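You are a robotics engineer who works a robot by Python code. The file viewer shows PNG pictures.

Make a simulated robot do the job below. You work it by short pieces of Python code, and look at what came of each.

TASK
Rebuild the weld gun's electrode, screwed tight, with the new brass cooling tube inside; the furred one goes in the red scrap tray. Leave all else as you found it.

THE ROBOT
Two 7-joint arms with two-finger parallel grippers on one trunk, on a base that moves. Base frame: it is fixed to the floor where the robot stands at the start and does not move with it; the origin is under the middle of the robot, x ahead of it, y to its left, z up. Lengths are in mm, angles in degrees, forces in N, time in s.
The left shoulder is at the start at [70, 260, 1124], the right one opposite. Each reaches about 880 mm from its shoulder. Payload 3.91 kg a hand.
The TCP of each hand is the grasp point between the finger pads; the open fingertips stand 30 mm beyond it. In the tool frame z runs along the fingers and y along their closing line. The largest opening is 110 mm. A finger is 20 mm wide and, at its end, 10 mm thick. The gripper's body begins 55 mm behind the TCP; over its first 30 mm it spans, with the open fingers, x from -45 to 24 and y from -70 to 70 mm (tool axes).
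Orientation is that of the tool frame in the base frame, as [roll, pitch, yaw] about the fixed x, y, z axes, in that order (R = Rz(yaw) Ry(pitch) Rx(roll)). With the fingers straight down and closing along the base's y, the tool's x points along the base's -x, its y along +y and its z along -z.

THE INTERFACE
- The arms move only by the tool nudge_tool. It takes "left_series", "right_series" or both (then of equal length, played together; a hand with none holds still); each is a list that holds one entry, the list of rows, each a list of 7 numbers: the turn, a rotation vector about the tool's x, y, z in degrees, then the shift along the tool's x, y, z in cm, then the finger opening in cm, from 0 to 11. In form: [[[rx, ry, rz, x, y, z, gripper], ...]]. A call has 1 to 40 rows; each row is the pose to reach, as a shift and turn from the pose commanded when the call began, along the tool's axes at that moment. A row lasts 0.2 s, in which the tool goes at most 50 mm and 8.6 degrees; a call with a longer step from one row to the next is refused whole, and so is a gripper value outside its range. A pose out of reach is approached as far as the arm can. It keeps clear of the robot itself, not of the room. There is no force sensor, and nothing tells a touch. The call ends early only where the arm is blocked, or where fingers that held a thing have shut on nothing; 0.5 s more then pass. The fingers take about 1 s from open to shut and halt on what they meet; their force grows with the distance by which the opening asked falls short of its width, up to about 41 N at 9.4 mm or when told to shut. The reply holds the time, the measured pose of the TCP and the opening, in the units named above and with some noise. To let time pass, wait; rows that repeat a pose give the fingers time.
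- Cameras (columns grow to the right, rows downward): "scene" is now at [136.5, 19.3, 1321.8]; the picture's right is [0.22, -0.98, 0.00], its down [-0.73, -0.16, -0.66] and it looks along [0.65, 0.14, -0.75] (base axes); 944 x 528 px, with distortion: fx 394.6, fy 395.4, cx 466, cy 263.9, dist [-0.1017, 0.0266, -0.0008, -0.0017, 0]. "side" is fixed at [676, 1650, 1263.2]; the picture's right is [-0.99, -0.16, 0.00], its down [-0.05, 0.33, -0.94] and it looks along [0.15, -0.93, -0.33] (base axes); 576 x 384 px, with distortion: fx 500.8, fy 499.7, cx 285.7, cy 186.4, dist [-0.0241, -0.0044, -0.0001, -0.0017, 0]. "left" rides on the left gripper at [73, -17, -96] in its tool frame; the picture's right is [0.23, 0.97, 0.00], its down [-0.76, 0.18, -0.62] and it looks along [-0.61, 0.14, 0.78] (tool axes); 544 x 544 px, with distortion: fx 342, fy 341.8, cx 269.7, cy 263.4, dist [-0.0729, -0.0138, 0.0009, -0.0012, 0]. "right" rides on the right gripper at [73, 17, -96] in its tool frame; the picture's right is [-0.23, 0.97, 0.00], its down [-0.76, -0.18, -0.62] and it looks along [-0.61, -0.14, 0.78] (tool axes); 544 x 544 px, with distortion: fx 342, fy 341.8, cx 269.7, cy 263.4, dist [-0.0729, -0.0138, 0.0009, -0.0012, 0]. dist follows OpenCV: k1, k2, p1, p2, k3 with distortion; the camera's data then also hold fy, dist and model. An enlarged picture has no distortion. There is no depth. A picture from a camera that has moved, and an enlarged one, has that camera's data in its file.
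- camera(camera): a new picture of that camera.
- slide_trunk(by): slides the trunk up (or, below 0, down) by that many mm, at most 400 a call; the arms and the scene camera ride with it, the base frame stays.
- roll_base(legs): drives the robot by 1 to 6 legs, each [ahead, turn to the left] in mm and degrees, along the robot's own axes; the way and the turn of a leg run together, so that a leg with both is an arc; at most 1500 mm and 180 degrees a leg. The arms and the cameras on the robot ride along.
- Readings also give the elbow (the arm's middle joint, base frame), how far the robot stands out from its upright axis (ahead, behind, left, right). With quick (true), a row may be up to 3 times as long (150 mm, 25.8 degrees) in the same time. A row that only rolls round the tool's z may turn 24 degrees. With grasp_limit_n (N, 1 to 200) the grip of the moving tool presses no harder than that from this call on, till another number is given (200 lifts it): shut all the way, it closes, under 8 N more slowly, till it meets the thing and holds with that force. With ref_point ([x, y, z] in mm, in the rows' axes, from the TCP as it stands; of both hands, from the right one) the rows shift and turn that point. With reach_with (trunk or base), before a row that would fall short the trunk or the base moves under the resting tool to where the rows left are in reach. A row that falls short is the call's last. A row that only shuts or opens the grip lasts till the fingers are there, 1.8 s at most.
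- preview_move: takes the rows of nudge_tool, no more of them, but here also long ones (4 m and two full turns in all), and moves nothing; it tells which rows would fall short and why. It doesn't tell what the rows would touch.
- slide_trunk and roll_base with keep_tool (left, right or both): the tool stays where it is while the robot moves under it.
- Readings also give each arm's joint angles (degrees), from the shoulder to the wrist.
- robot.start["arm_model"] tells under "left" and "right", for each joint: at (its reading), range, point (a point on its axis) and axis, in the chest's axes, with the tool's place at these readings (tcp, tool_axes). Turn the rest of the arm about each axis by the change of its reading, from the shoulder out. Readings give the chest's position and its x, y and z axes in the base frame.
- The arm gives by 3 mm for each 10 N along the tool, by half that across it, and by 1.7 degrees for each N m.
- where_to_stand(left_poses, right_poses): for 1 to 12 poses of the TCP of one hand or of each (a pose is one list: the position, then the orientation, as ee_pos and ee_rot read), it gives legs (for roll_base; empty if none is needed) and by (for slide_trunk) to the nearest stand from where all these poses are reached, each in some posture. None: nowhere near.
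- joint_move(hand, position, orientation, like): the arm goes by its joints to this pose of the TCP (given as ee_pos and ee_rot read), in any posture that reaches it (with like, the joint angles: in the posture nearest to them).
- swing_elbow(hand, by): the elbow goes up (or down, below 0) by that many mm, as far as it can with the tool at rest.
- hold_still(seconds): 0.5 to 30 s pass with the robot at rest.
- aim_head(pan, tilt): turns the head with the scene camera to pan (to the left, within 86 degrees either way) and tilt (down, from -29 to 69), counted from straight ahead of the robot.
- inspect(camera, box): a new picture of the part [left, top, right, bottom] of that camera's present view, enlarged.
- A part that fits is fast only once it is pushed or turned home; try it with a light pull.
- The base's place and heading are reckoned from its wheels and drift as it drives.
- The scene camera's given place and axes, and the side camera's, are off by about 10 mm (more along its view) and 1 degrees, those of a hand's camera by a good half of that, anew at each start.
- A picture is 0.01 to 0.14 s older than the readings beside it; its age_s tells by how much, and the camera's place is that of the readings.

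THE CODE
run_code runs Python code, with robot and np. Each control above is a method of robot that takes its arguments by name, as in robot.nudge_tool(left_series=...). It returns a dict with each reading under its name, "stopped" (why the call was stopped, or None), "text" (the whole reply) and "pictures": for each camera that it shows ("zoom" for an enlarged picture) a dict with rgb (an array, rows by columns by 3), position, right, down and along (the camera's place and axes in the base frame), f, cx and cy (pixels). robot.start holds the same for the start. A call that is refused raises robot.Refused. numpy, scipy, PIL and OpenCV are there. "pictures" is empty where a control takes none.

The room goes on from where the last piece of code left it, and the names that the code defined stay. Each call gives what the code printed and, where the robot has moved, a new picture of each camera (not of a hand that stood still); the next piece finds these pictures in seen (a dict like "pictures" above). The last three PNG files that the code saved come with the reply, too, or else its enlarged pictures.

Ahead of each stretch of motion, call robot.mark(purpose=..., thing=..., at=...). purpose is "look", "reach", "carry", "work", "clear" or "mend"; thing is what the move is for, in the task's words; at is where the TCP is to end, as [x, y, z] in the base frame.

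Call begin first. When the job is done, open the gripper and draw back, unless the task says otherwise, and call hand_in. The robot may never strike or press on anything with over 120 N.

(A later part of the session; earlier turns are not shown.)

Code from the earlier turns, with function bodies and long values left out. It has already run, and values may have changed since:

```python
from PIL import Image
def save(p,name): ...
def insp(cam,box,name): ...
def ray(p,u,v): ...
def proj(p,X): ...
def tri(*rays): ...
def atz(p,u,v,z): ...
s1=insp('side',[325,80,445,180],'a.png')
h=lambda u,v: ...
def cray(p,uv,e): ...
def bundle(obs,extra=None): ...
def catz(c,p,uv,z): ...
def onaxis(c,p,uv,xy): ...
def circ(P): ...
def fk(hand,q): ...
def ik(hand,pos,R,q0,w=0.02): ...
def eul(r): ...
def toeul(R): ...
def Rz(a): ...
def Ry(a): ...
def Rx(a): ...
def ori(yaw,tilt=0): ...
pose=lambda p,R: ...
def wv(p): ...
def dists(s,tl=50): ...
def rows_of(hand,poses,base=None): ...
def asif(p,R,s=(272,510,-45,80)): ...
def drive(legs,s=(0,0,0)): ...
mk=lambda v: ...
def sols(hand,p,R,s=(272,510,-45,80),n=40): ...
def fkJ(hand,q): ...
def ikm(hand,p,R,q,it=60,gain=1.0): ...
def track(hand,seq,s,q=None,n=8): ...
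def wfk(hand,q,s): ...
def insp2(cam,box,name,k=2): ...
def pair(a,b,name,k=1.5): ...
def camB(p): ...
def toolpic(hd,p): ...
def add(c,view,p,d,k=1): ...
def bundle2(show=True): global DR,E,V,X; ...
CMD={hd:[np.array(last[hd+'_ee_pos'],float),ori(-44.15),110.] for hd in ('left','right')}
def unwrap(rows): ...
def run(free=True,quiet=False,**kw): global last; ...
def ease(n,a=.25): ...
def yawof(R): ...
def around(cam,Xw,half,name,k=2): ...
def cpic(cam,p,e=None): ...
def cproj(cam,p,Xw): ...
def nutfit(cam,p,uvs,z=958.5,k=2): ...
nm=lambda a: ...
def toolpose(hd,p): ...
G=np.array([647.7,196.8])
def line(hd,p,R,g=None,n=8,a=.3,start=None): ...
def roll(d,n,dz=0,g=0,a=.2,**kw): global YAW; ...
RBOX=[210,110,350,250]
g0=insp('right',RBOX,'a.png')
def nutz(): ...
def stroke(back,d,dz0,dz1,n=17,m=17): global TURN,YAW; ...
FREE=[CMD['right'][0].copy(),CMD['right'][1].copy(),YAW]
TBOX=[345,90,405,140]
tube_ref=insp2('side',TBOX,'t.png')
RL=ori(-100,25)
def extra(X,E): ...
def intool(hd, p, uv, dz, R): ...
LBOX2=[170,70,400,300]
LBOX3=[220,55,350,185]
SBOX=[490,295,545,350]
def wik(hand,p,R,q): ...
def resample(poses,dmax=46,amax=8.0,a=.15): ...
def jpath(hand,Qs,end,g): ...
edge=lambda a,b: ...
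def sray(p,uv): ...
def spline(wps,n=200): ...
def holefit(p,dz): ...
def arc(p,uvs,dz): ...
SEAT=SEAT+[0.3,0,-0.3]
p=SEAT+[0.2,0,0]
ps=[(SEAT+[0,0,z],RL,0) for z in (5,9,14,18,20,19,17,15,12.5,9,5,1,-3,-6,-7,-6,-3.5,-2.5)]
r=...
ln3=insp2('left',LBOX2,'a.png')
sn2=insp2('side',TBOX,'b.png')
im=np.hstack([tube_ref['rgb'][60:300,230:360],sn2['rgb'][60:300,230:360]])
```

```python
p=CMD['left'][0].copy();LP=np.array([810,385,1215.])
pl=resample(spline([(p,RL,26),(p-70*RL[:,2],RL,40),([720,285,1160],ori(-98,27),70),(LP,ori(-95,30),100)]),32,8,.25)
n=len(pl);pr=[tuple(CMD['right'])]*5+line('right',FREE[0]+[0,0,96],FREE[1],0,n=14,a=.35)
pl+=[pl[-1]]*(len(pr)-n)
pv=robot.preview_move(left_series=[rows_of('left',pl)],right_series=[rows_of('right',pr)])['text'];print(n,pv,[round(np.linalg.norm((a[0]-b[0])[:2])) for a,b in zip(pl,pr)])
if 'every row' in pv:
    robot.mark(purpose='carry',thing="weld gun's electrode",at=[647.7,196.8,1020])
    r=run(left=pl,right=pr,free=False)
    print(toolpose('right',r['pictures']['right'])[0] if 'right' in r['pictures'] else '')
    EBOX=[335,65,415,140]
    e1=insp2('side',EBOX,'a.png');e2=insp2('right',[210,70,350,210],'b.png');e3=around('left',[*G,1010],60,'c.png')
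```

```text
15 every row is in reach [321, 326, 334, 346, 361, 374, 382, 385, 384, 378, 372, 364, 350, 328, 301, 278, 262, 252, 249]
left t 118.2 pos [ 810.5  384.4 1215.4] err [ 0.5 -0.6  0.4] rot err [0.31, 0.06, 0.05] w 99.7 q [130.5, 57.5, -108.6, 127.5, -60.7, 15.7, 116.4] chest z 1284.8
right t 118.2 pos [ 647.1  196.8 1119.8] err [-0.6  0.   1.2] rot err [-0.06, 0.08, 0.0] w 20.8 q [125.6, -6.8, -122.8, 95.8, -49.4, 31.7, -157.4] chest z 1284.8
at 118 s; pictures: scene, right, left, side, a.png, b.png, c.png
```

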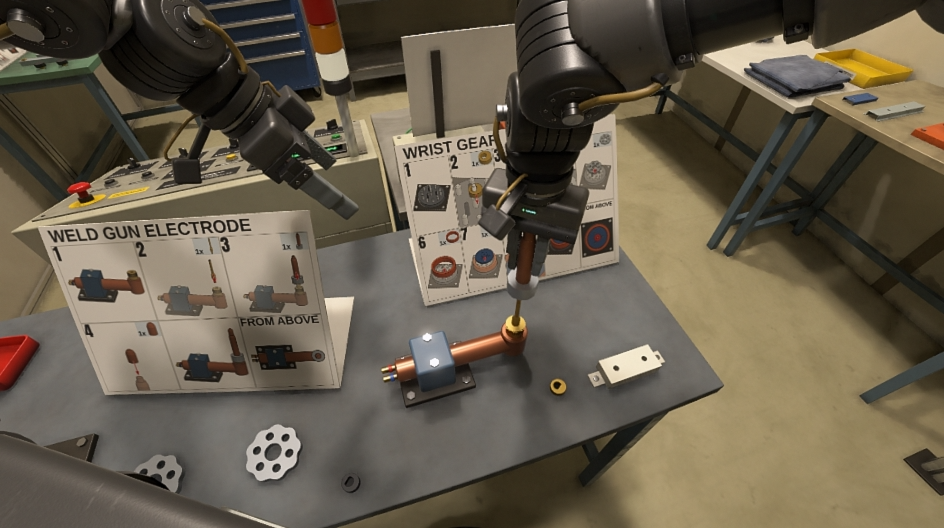

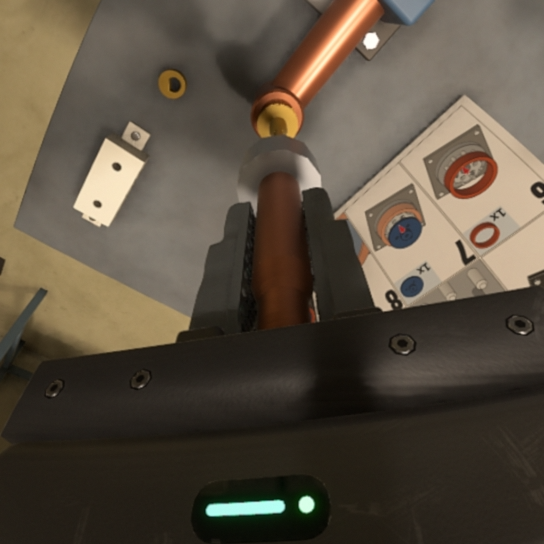

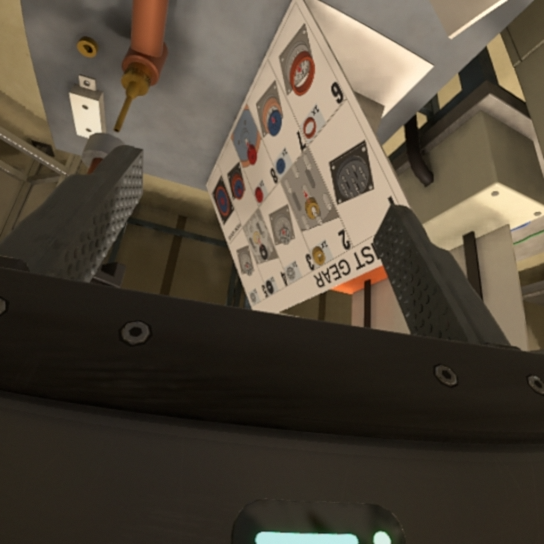

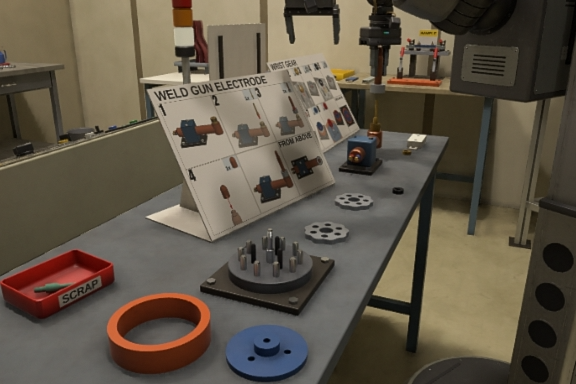

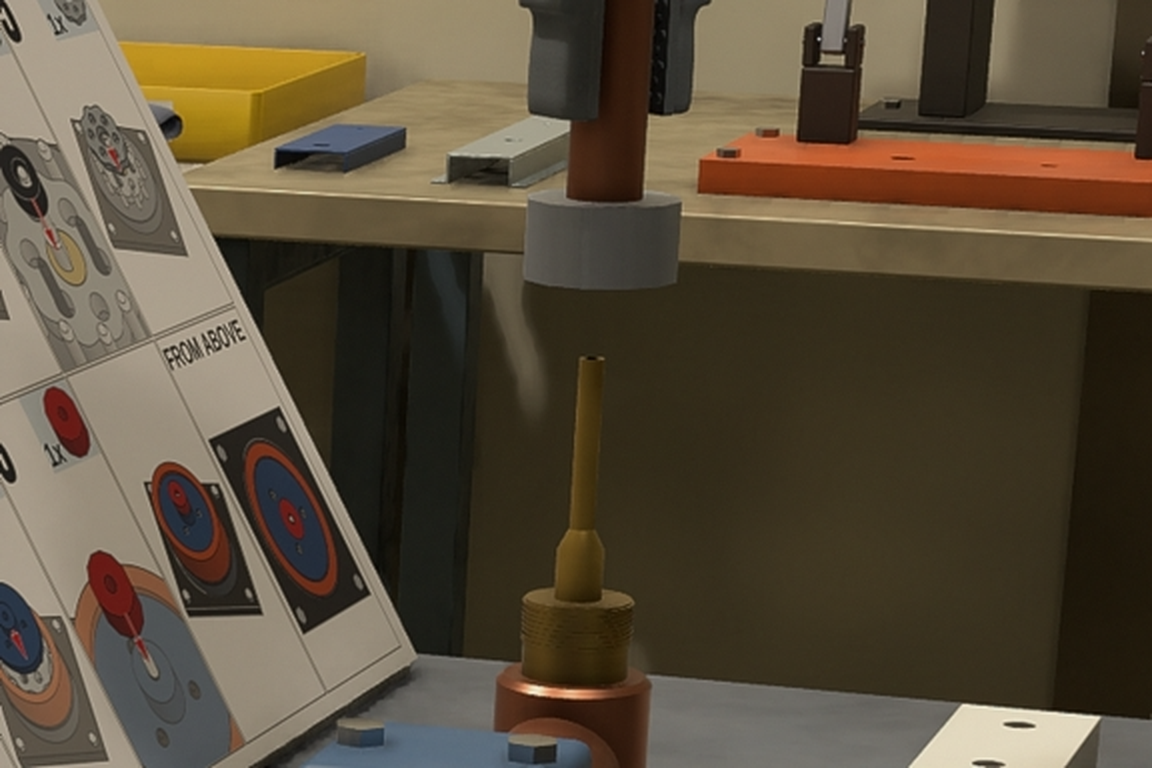

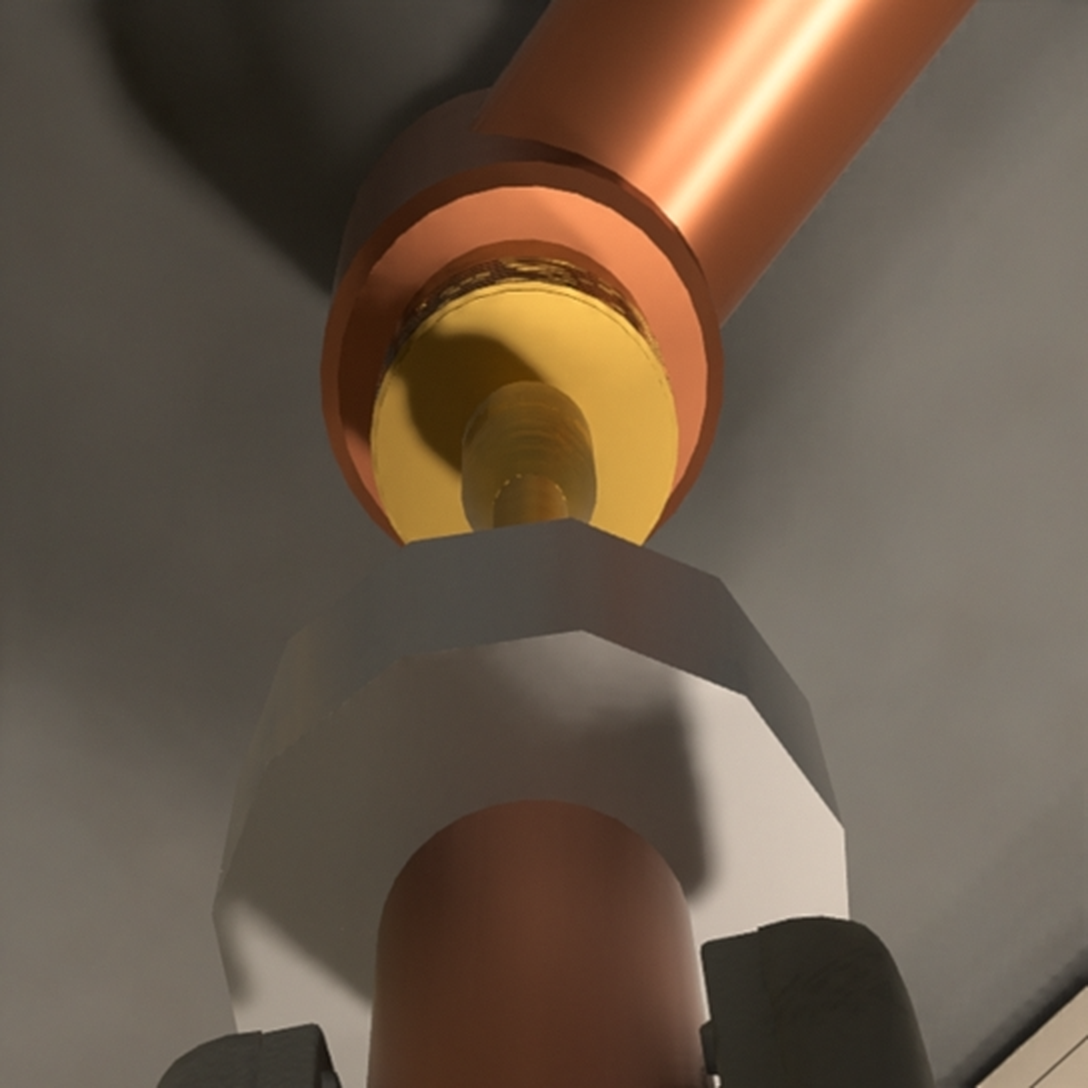

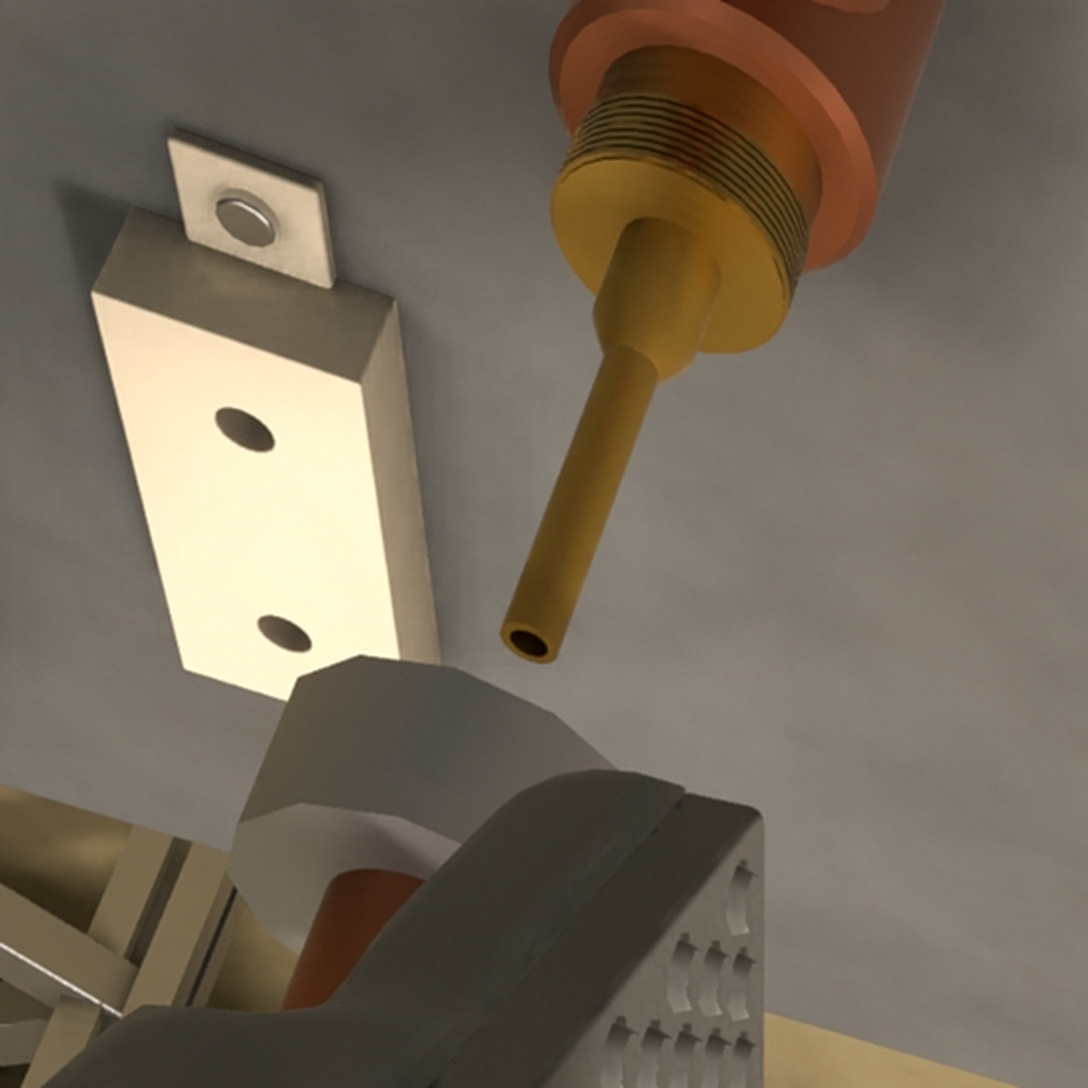

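```python
RR=FREE[1]
def rarc(p,uvs,dz): return circ(np.array([intool('right',p,h(*q),dz,RR) for q in uvs]))
cn,rn=rarc(e2,[(213,912),(401,657),(583,630),(748,696),(844,830)],-54.5);cs,rs=rarc(e2,[(370,455),(385,520),(392,362),(450,300),(525,282),(600,303),(657,360),(679,440),(660,520)],953-1119.3)
print(cn,rn,cs,rs,cs-cn)
d=np.clip((cs-cn)*.6,-1.2,1.2)
ps=[(FREE[0]+[d[0]*k,d[1]*k,z],RR,0) for k,z in [(.4,94),(.8,89),(1,82),(1,74),(1,66),(1,58),(1,50),(.9,42),(.8,34),(.6,28),(.5,24),(.5,22)]]
r=run(right=ps,free=False)
e1=insp2('side',TBOX,'a.png');e2=insp2('right',[210,70,350,210],'b.png');e3=around('left',[*G,960],45,'c.png')
```

```text
[ 0.  -0.1] 21.711967982228714 [0.2 0.8] 15.799309354255785 [0.2 1. ]
right t 120.8 pos [ 648.1  197.6 1045. ] err [0.3 0.5 0.4] rot err [-0.0, 0.0, 0.0] w 20.8 q [117.4, -8.7, -126.3, 95.4, -47.3, 23.5, -156.9] chest z 1284.8
at 121 s; pictures: scene, right, side, a.png, b.png, c.png
```

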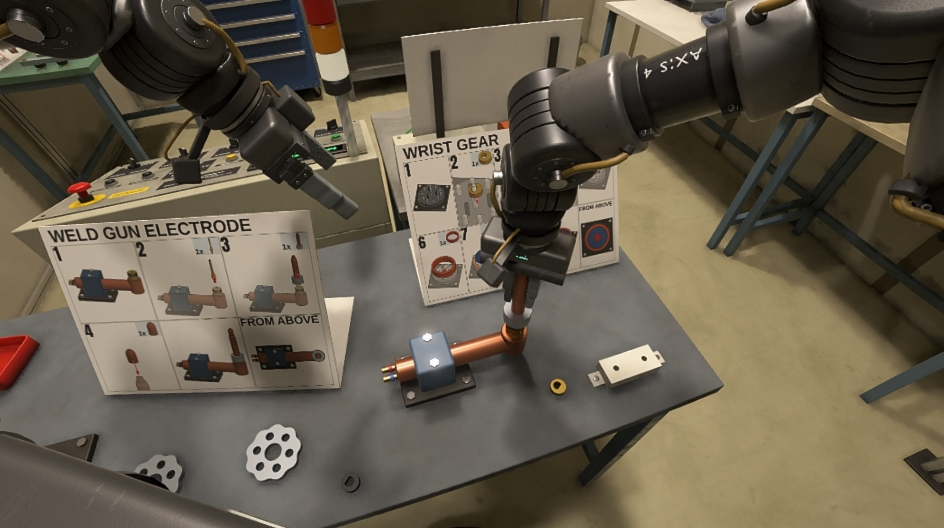

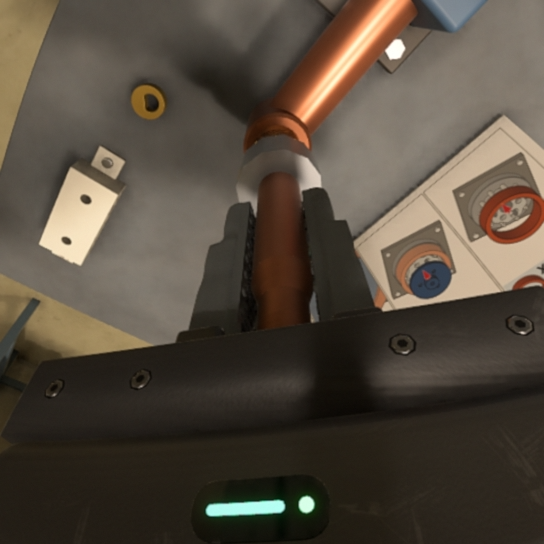

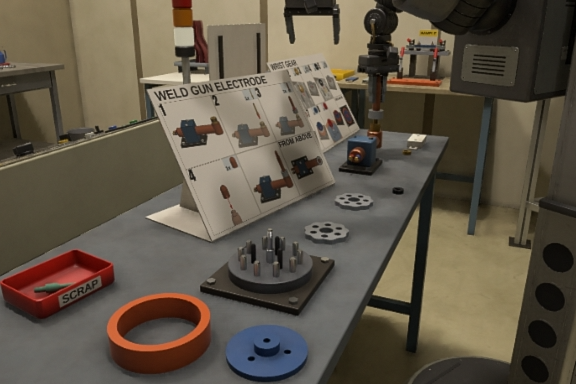

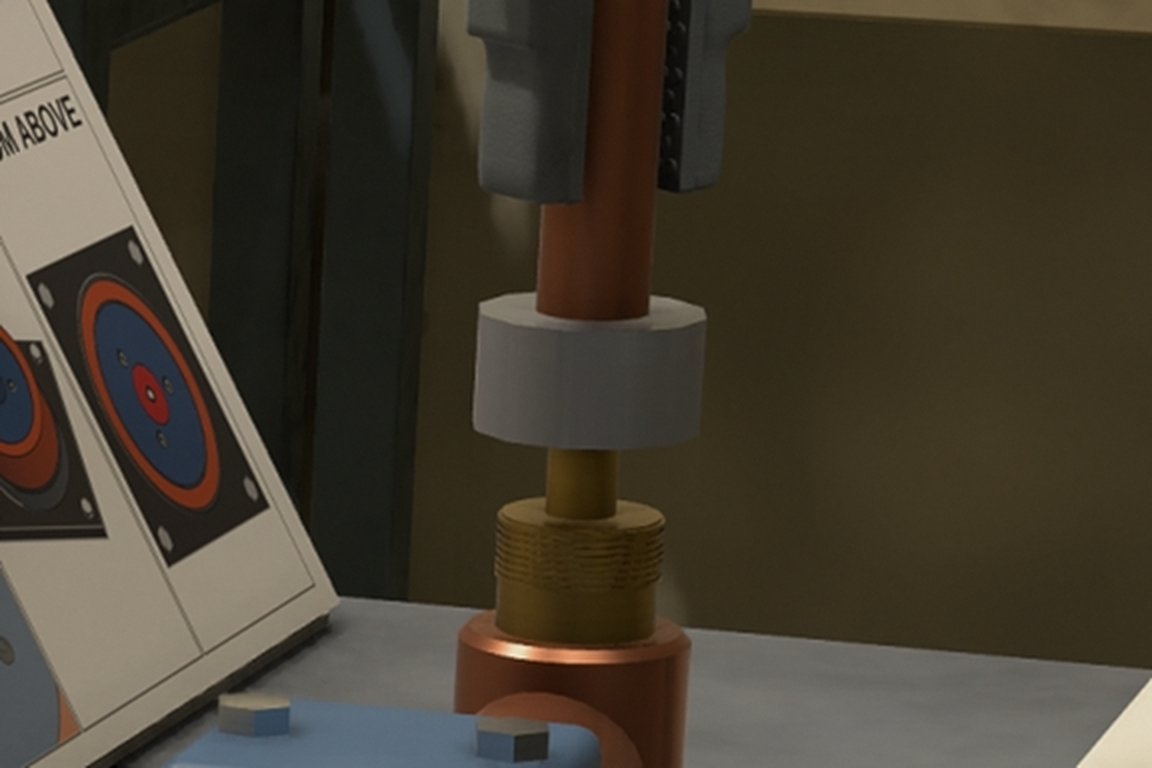

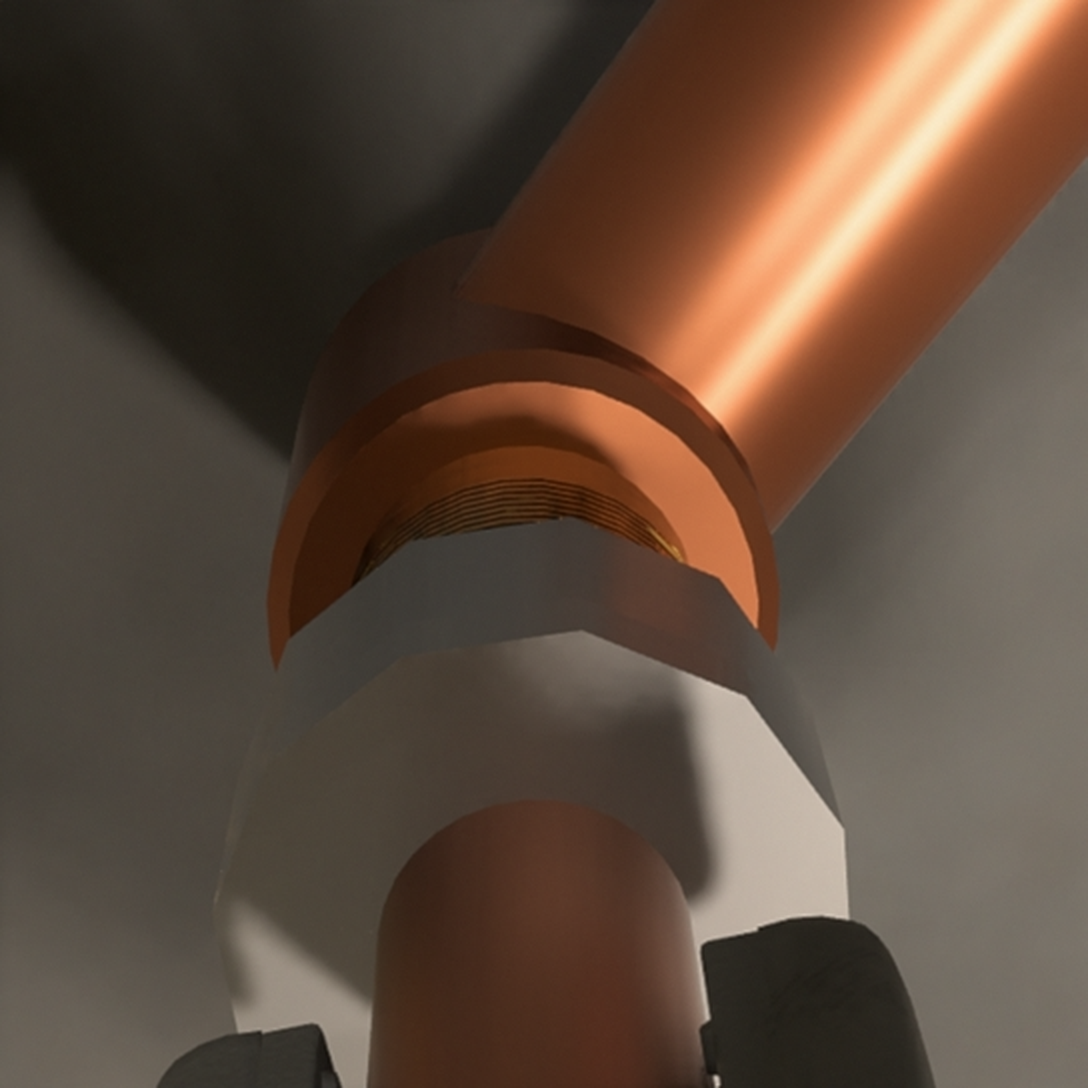

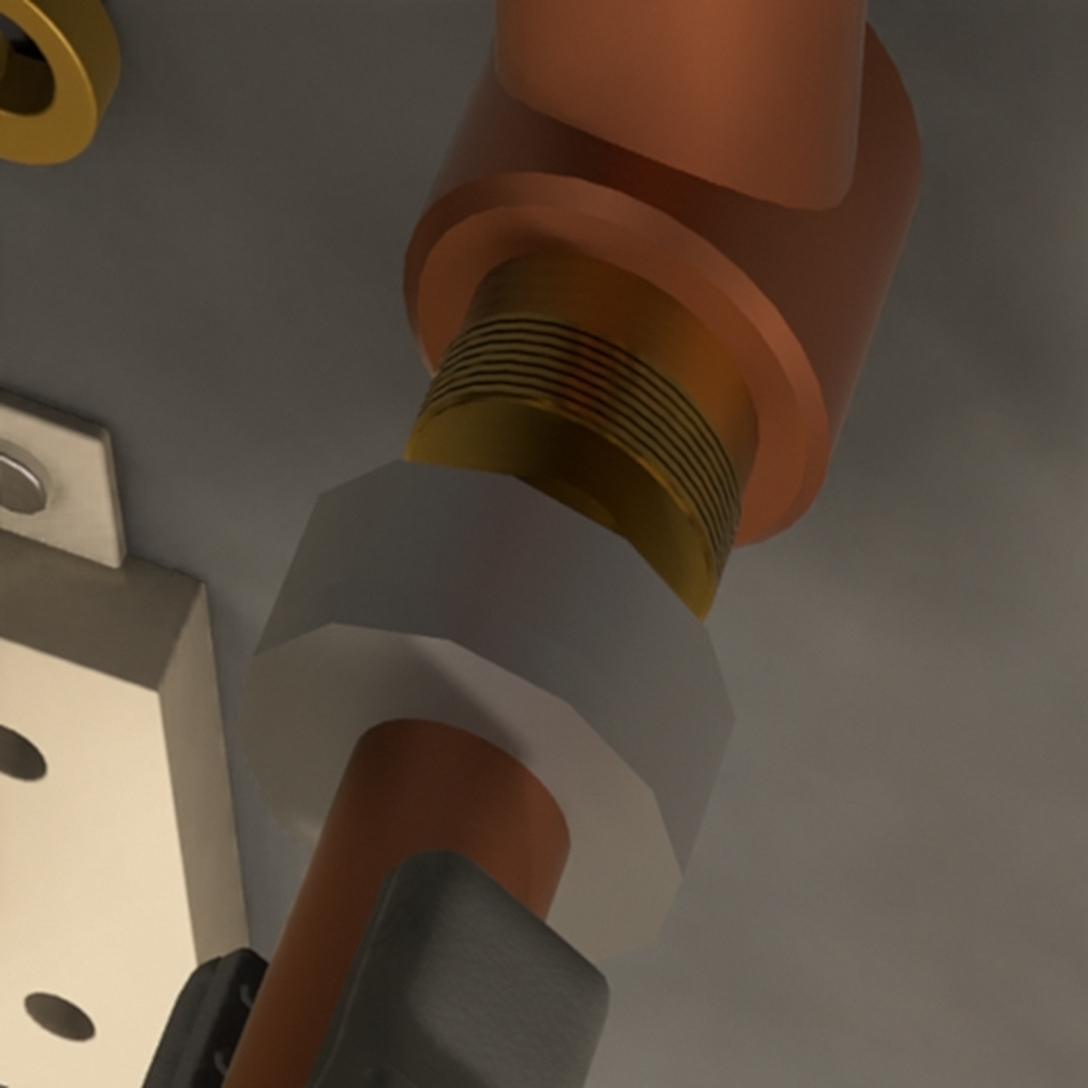

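```python
p=CMD['right'][0].copy()
r=run(right=line('right',[p[0],p[1]-0.2,FREE[0][2]-5.5],RR,0,n=8,a=.35),free=False)
d0=nutz()
if d0<8:
    robot.mark(purpose='work',thing="weld gun's electrode",at=[647.7,196.8,1013])
    YAW=FREE[2];TURN=1650
    r=roll(-330,18,dz=-1.2);TURN-=330
    nutz()
g1=insp('right',RBOX,'a.png');pair(g0,g1,'a.png')
```

```text
right t 122.5 pos [ 647.1  196.7 1018.9] err [-0.7 -0.2  1.8] rot err [-0.0, 0.0, 0.0] w 20.8 q [114.4, -9.5, -127.8, 94.5, -46.6, 21.0, -157.1] chest z 1285.4
nut rise mm 6.28
right t 126.4 pos [ 646.7  198.1 1018.5] err [-1.1  1.2  2.6] rot err [0.0, -0.0, 0.3] w 20.8 q [101.2, -3.5, -107.0, 90.5, -72.2, 11.0, 162.6] chest z 1284.0
nut rise mm 4.85
at 126 s; pictures: scene, right, side, b.png, a.png
```

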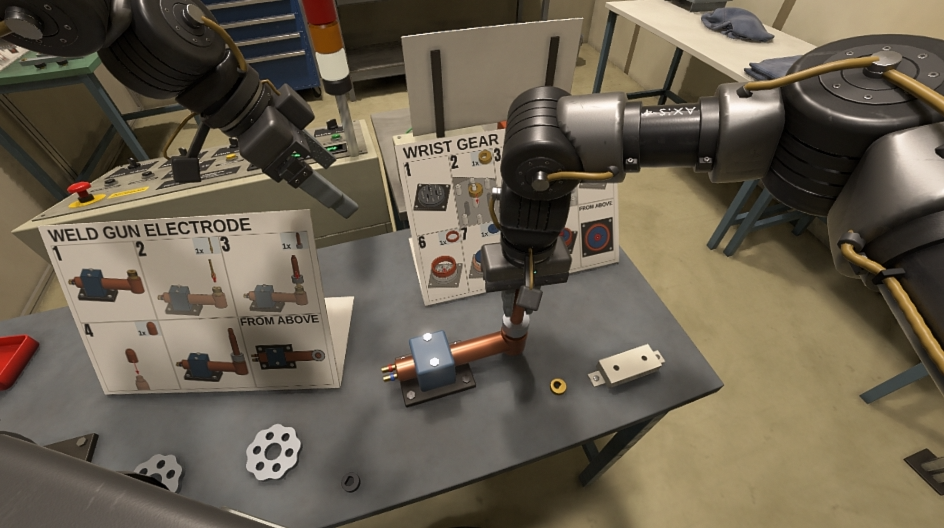

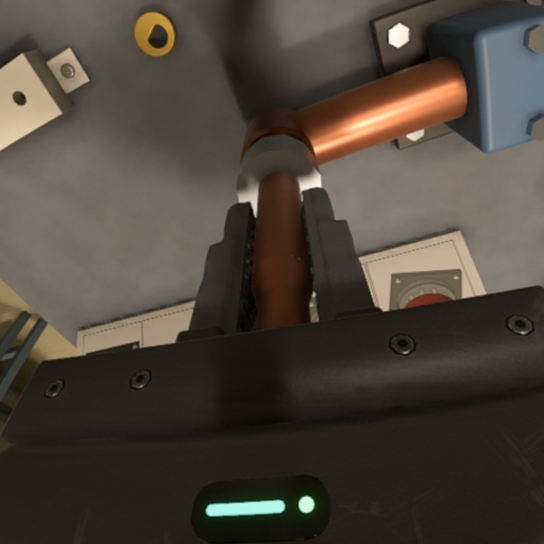

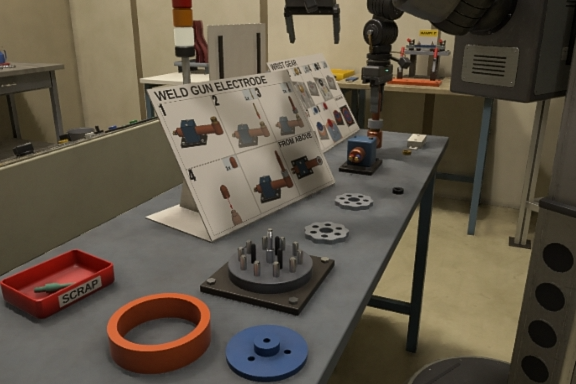

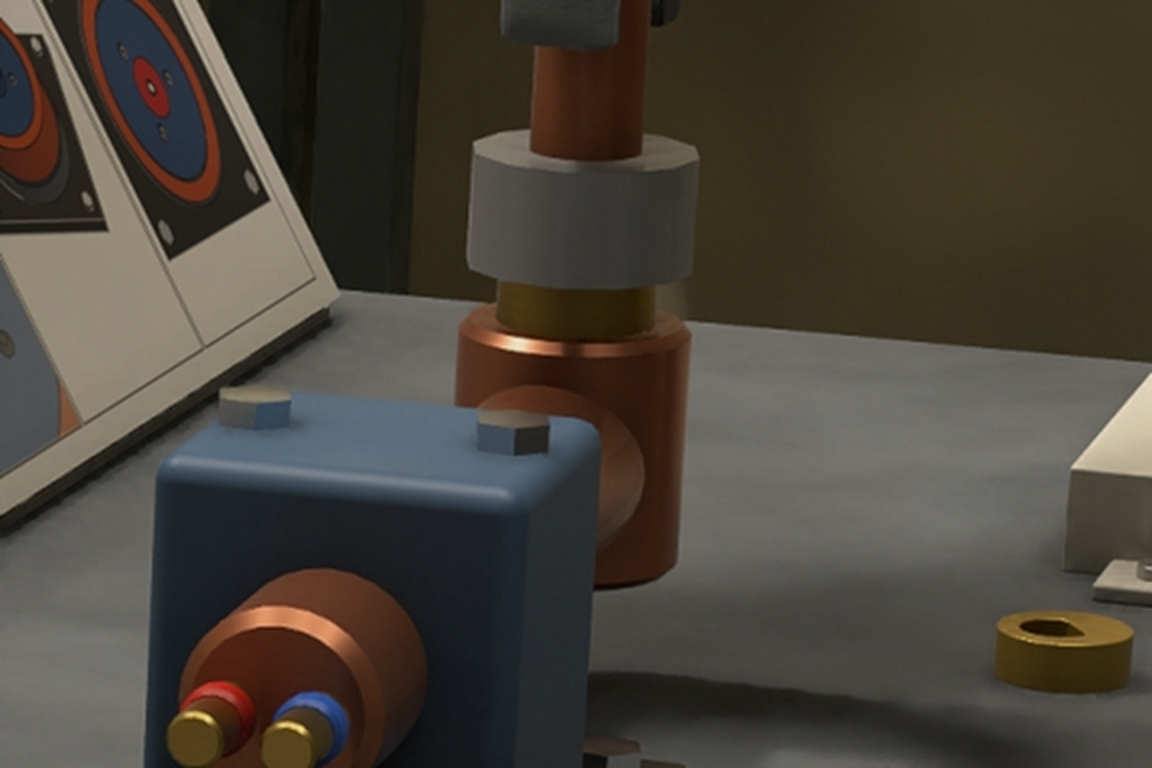

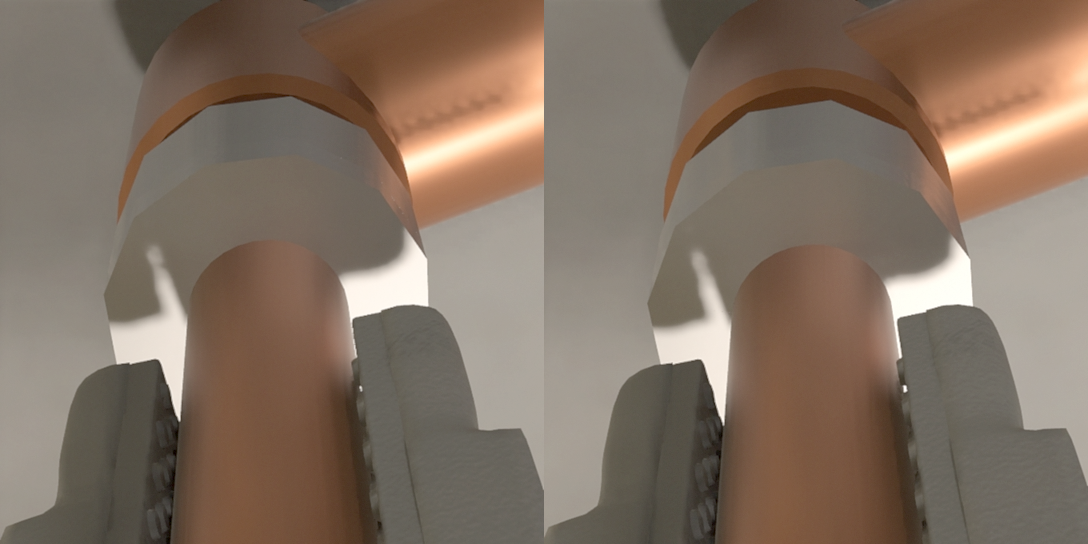

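```python
TURN=1110
for i in range(3):
    r=stroke(330,-330,2.0 if i==0 else 0.4,-1.8)
    d=nutz()
    if r['stopped'] or abs(d-TURN/231)>0.4: break
g1=insp('right',RBOX,'a.png');pair(g0,g1,'a.png')
```

```text
right t 135.3 pos [ 646.8  198.1 1018.5] err [-1.   1.2  2.4] rot err [0.09, -0.04, 0.0] w 20.5 q [101.8, -3.7, -108.1, 90.6, -71.0, 11.6, 163.3] chest z 1284.1
turn 780 expected rise 3.25 cmd z 1016.0999999999999
nut rise mm 3.41
right t 143.8 pos [ 648.   197.6 1016.4] err [0.2 0.7 1.7] rot err [-0.0, 0.0, 0.1] w 20.3 q [99.9, -3.3, -105.6, 90.0, -73.8, 9.9, 162.1] chest z 1285.0
turn 450 expected rise 1.88 cmd z 1014.6999999999999
nut rise mm 1.97
right t 152.4 pos [ 646.9  197.3 1016. ] err [-0.9  0.4  2.7] rot err [-0.04, -0.09, 0.2] w 20.3 q [100.4, -3.5, -106.8, 90.2, -72.5, 10.3, 162.4] chest z 1284.6
turn 120 expected rise 0.50 cmd z 1013.3
nut rise mm 0.59
at 152 s; pictures: scene, right, side, b.png, a.png
```

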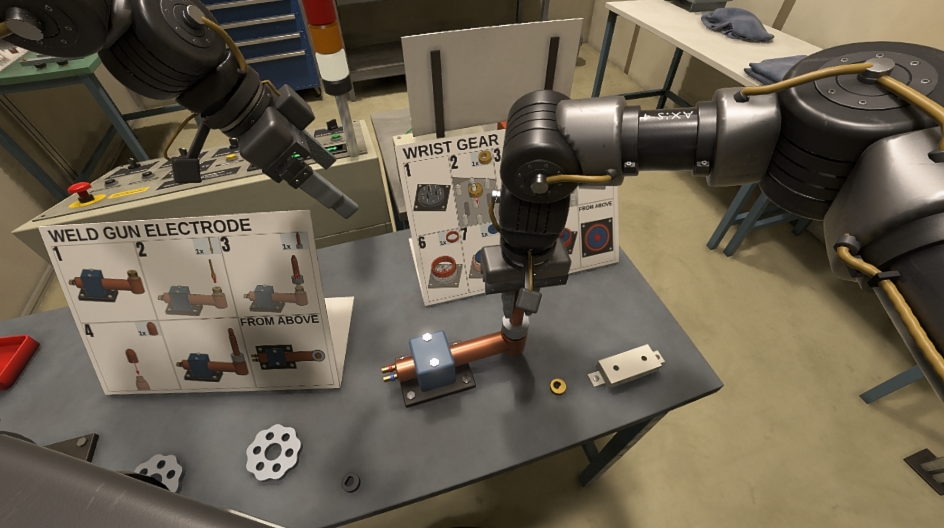

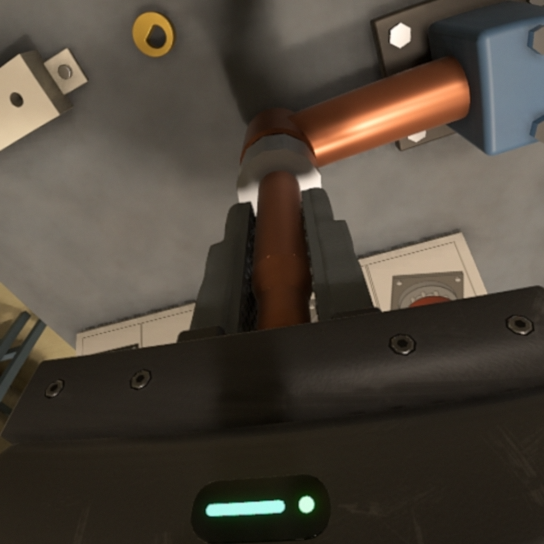

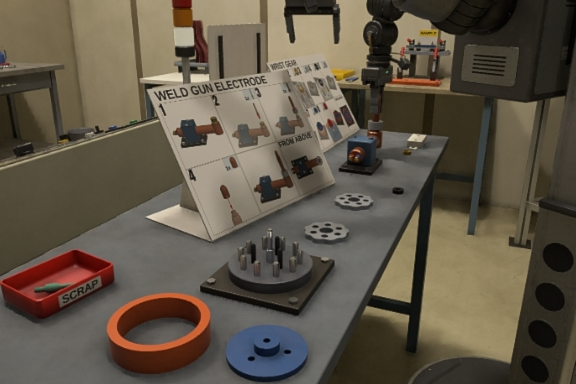

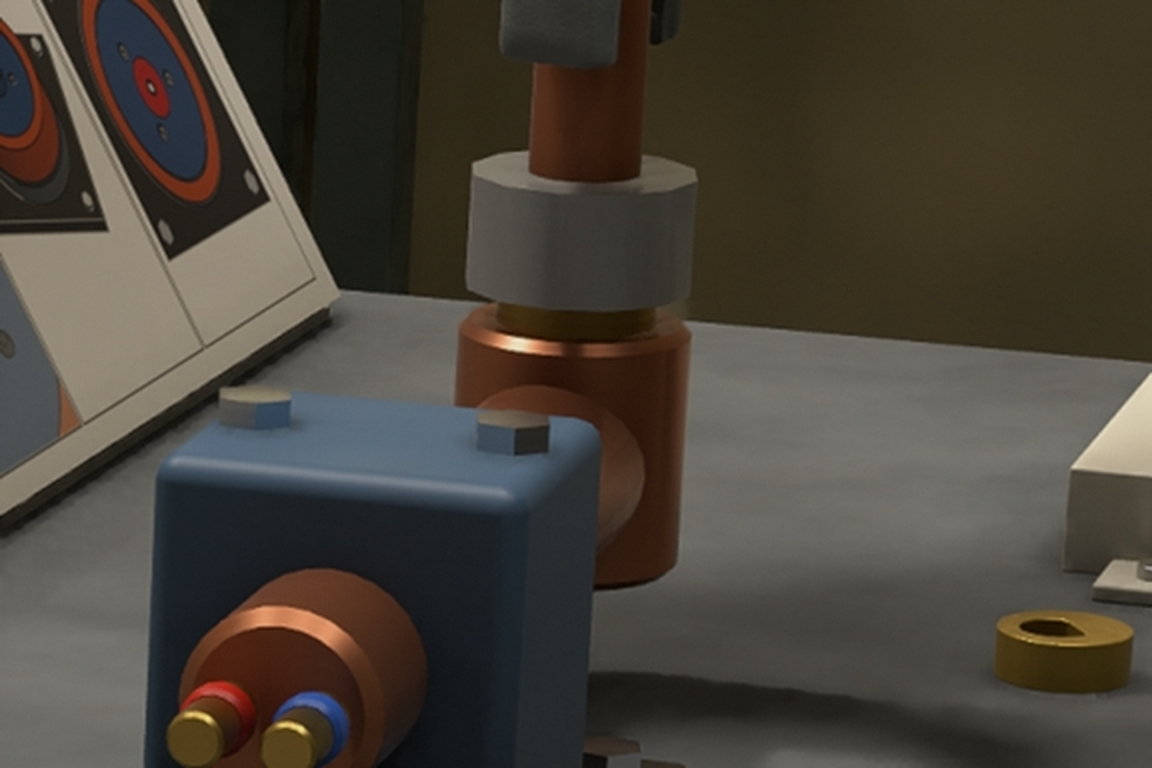

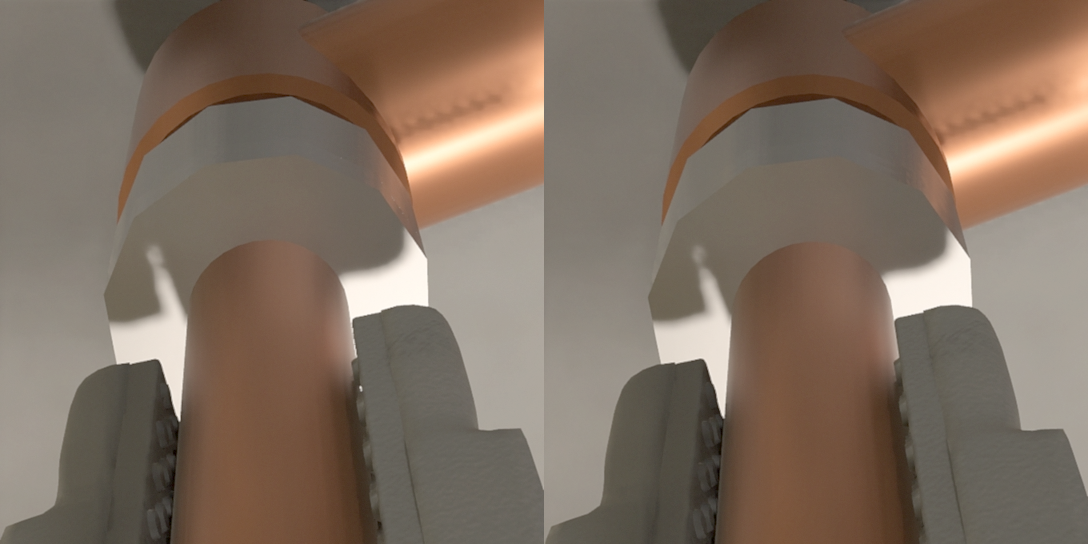

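```python
p=CMD['right'][0].copy();y0=YAW
ps=[(p,ori(y0),32)]+[(p,ori(y0+210*t),32) for t in ease(12,.2)]+[(p,ori(y0+210),0)]
ps+=[(p+[0,0,-0.6*a/160],ori(y0+210-a),0) for a in (8,26,48,70,90,106,118,128,137,145,152,157,160)]
r=run(right=ps,free=False);YAW=y0+50
nutz();g2=insp('right',RBOX,'a.png');pair(g1,g2,'a.png');scA=insp('scene',SBOX,'c.png')
```

```text
right t 159.0 pos [ 647.1  197.3 1013.8] err [-0.7  0.4  1.1] rot err [0.0, 0.0, 0.9] w 20.5 q [101.7, -3.9, -109.1, 90.7, -69.9, 11.4, 112.6] chest z 1285.2
nut rise mm 0.00
at 159 s; pictures: scene, right, side, b.png, a.png, c.png
```

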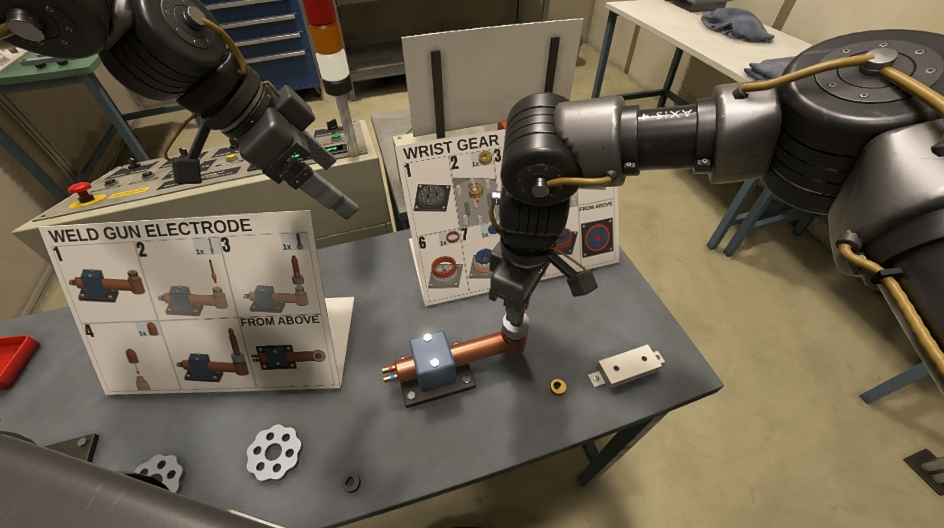

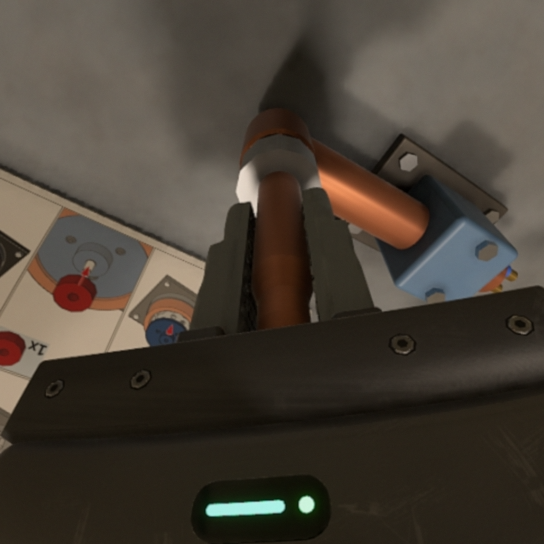

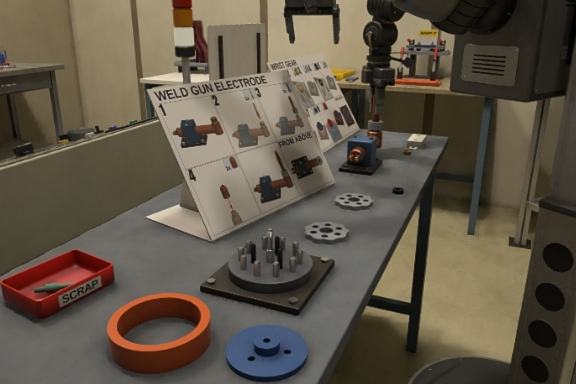

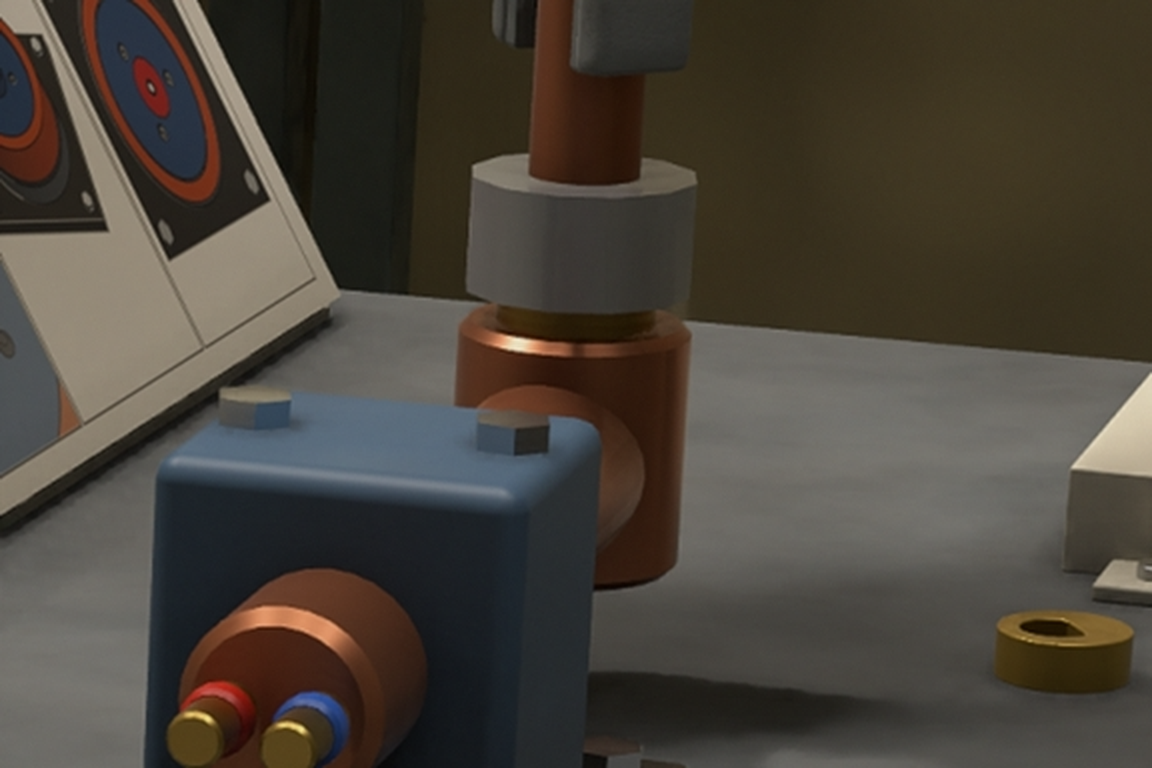

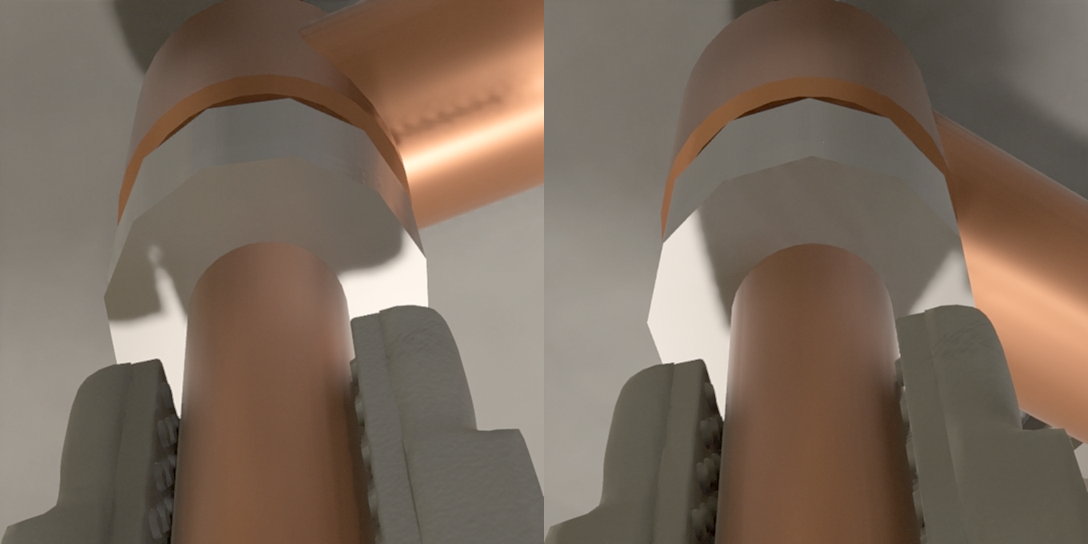

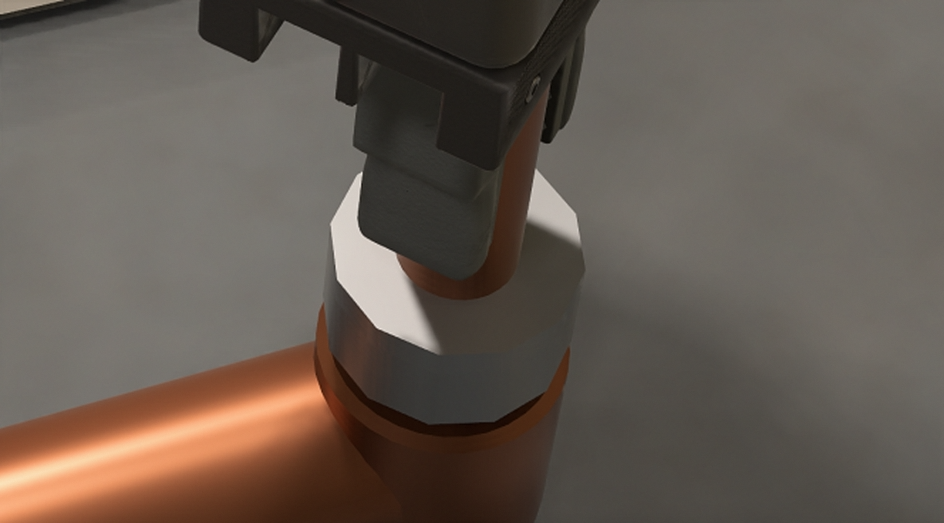

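```python
p=CMD['right'][0].copy();R=CMD['right'][1]
r=run(right=line('right',p+[0,0,4],R,0,n=3),free=False)
d=nutz()
if abs(d)<0.15:
    p=CMD['right'][0].copy();END=np.array([560,120,1180.])
    robot.mark(purpose='clear',thing="weld gun's electrode",at=[float(v) for v in END])
    a=p+[0,0,80];c=p+[0,0,160]
    ps=[(p,R,50)]+[(p+[0,0,z],R,g) for z,g in ((6,55),(24,62),(50,70),(80,80))]+[((1-t)**2*a+2*t*(1-t)*c+t*t*END,R,80+25*t) for t in (.2,.4,.6,.78,.9,.97,1)]
    print(robot.preview_move(right_series=[rows_of('right',ps)])['text'])
    r=run(right=ps,free=False)
nutz()
sF=insp('side',[325,80,445,180],'a.png');Image.fromarray(np.hstack([s1['rgb'],sF['rgb']])).save('a.png')
_=insp2('side',[0,220,180,340],'b.png');_=insp('scene',[380,265,670,420],'c.png')
```

```text
right t 159.7 pos [ 647.1  197.3 1013.8] err [-0.7  0.4 -2.9] rot err [-0.0, -0.0, 1.0] w 20.5 q [101.7, -3.9, -109.0, 90.8, -70.0, 11.4, 112.8] chest z 1284.4
nut rise mm 0.01
every row is in reach
right t 163.0 pos [ 559.7  119.2 1181.3] err [-0.3 -0.8  1.3] rot err [0.27, -0.09, 0.5] w 105.3 q [125.0, 14.2, -108.7, 107.2, -70.4, 29.6, 111.1] chest z 1283.2
nut rise mm 0.00
at 163 s; pictures: scene, right, side, a.png, b.png, c.png
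```

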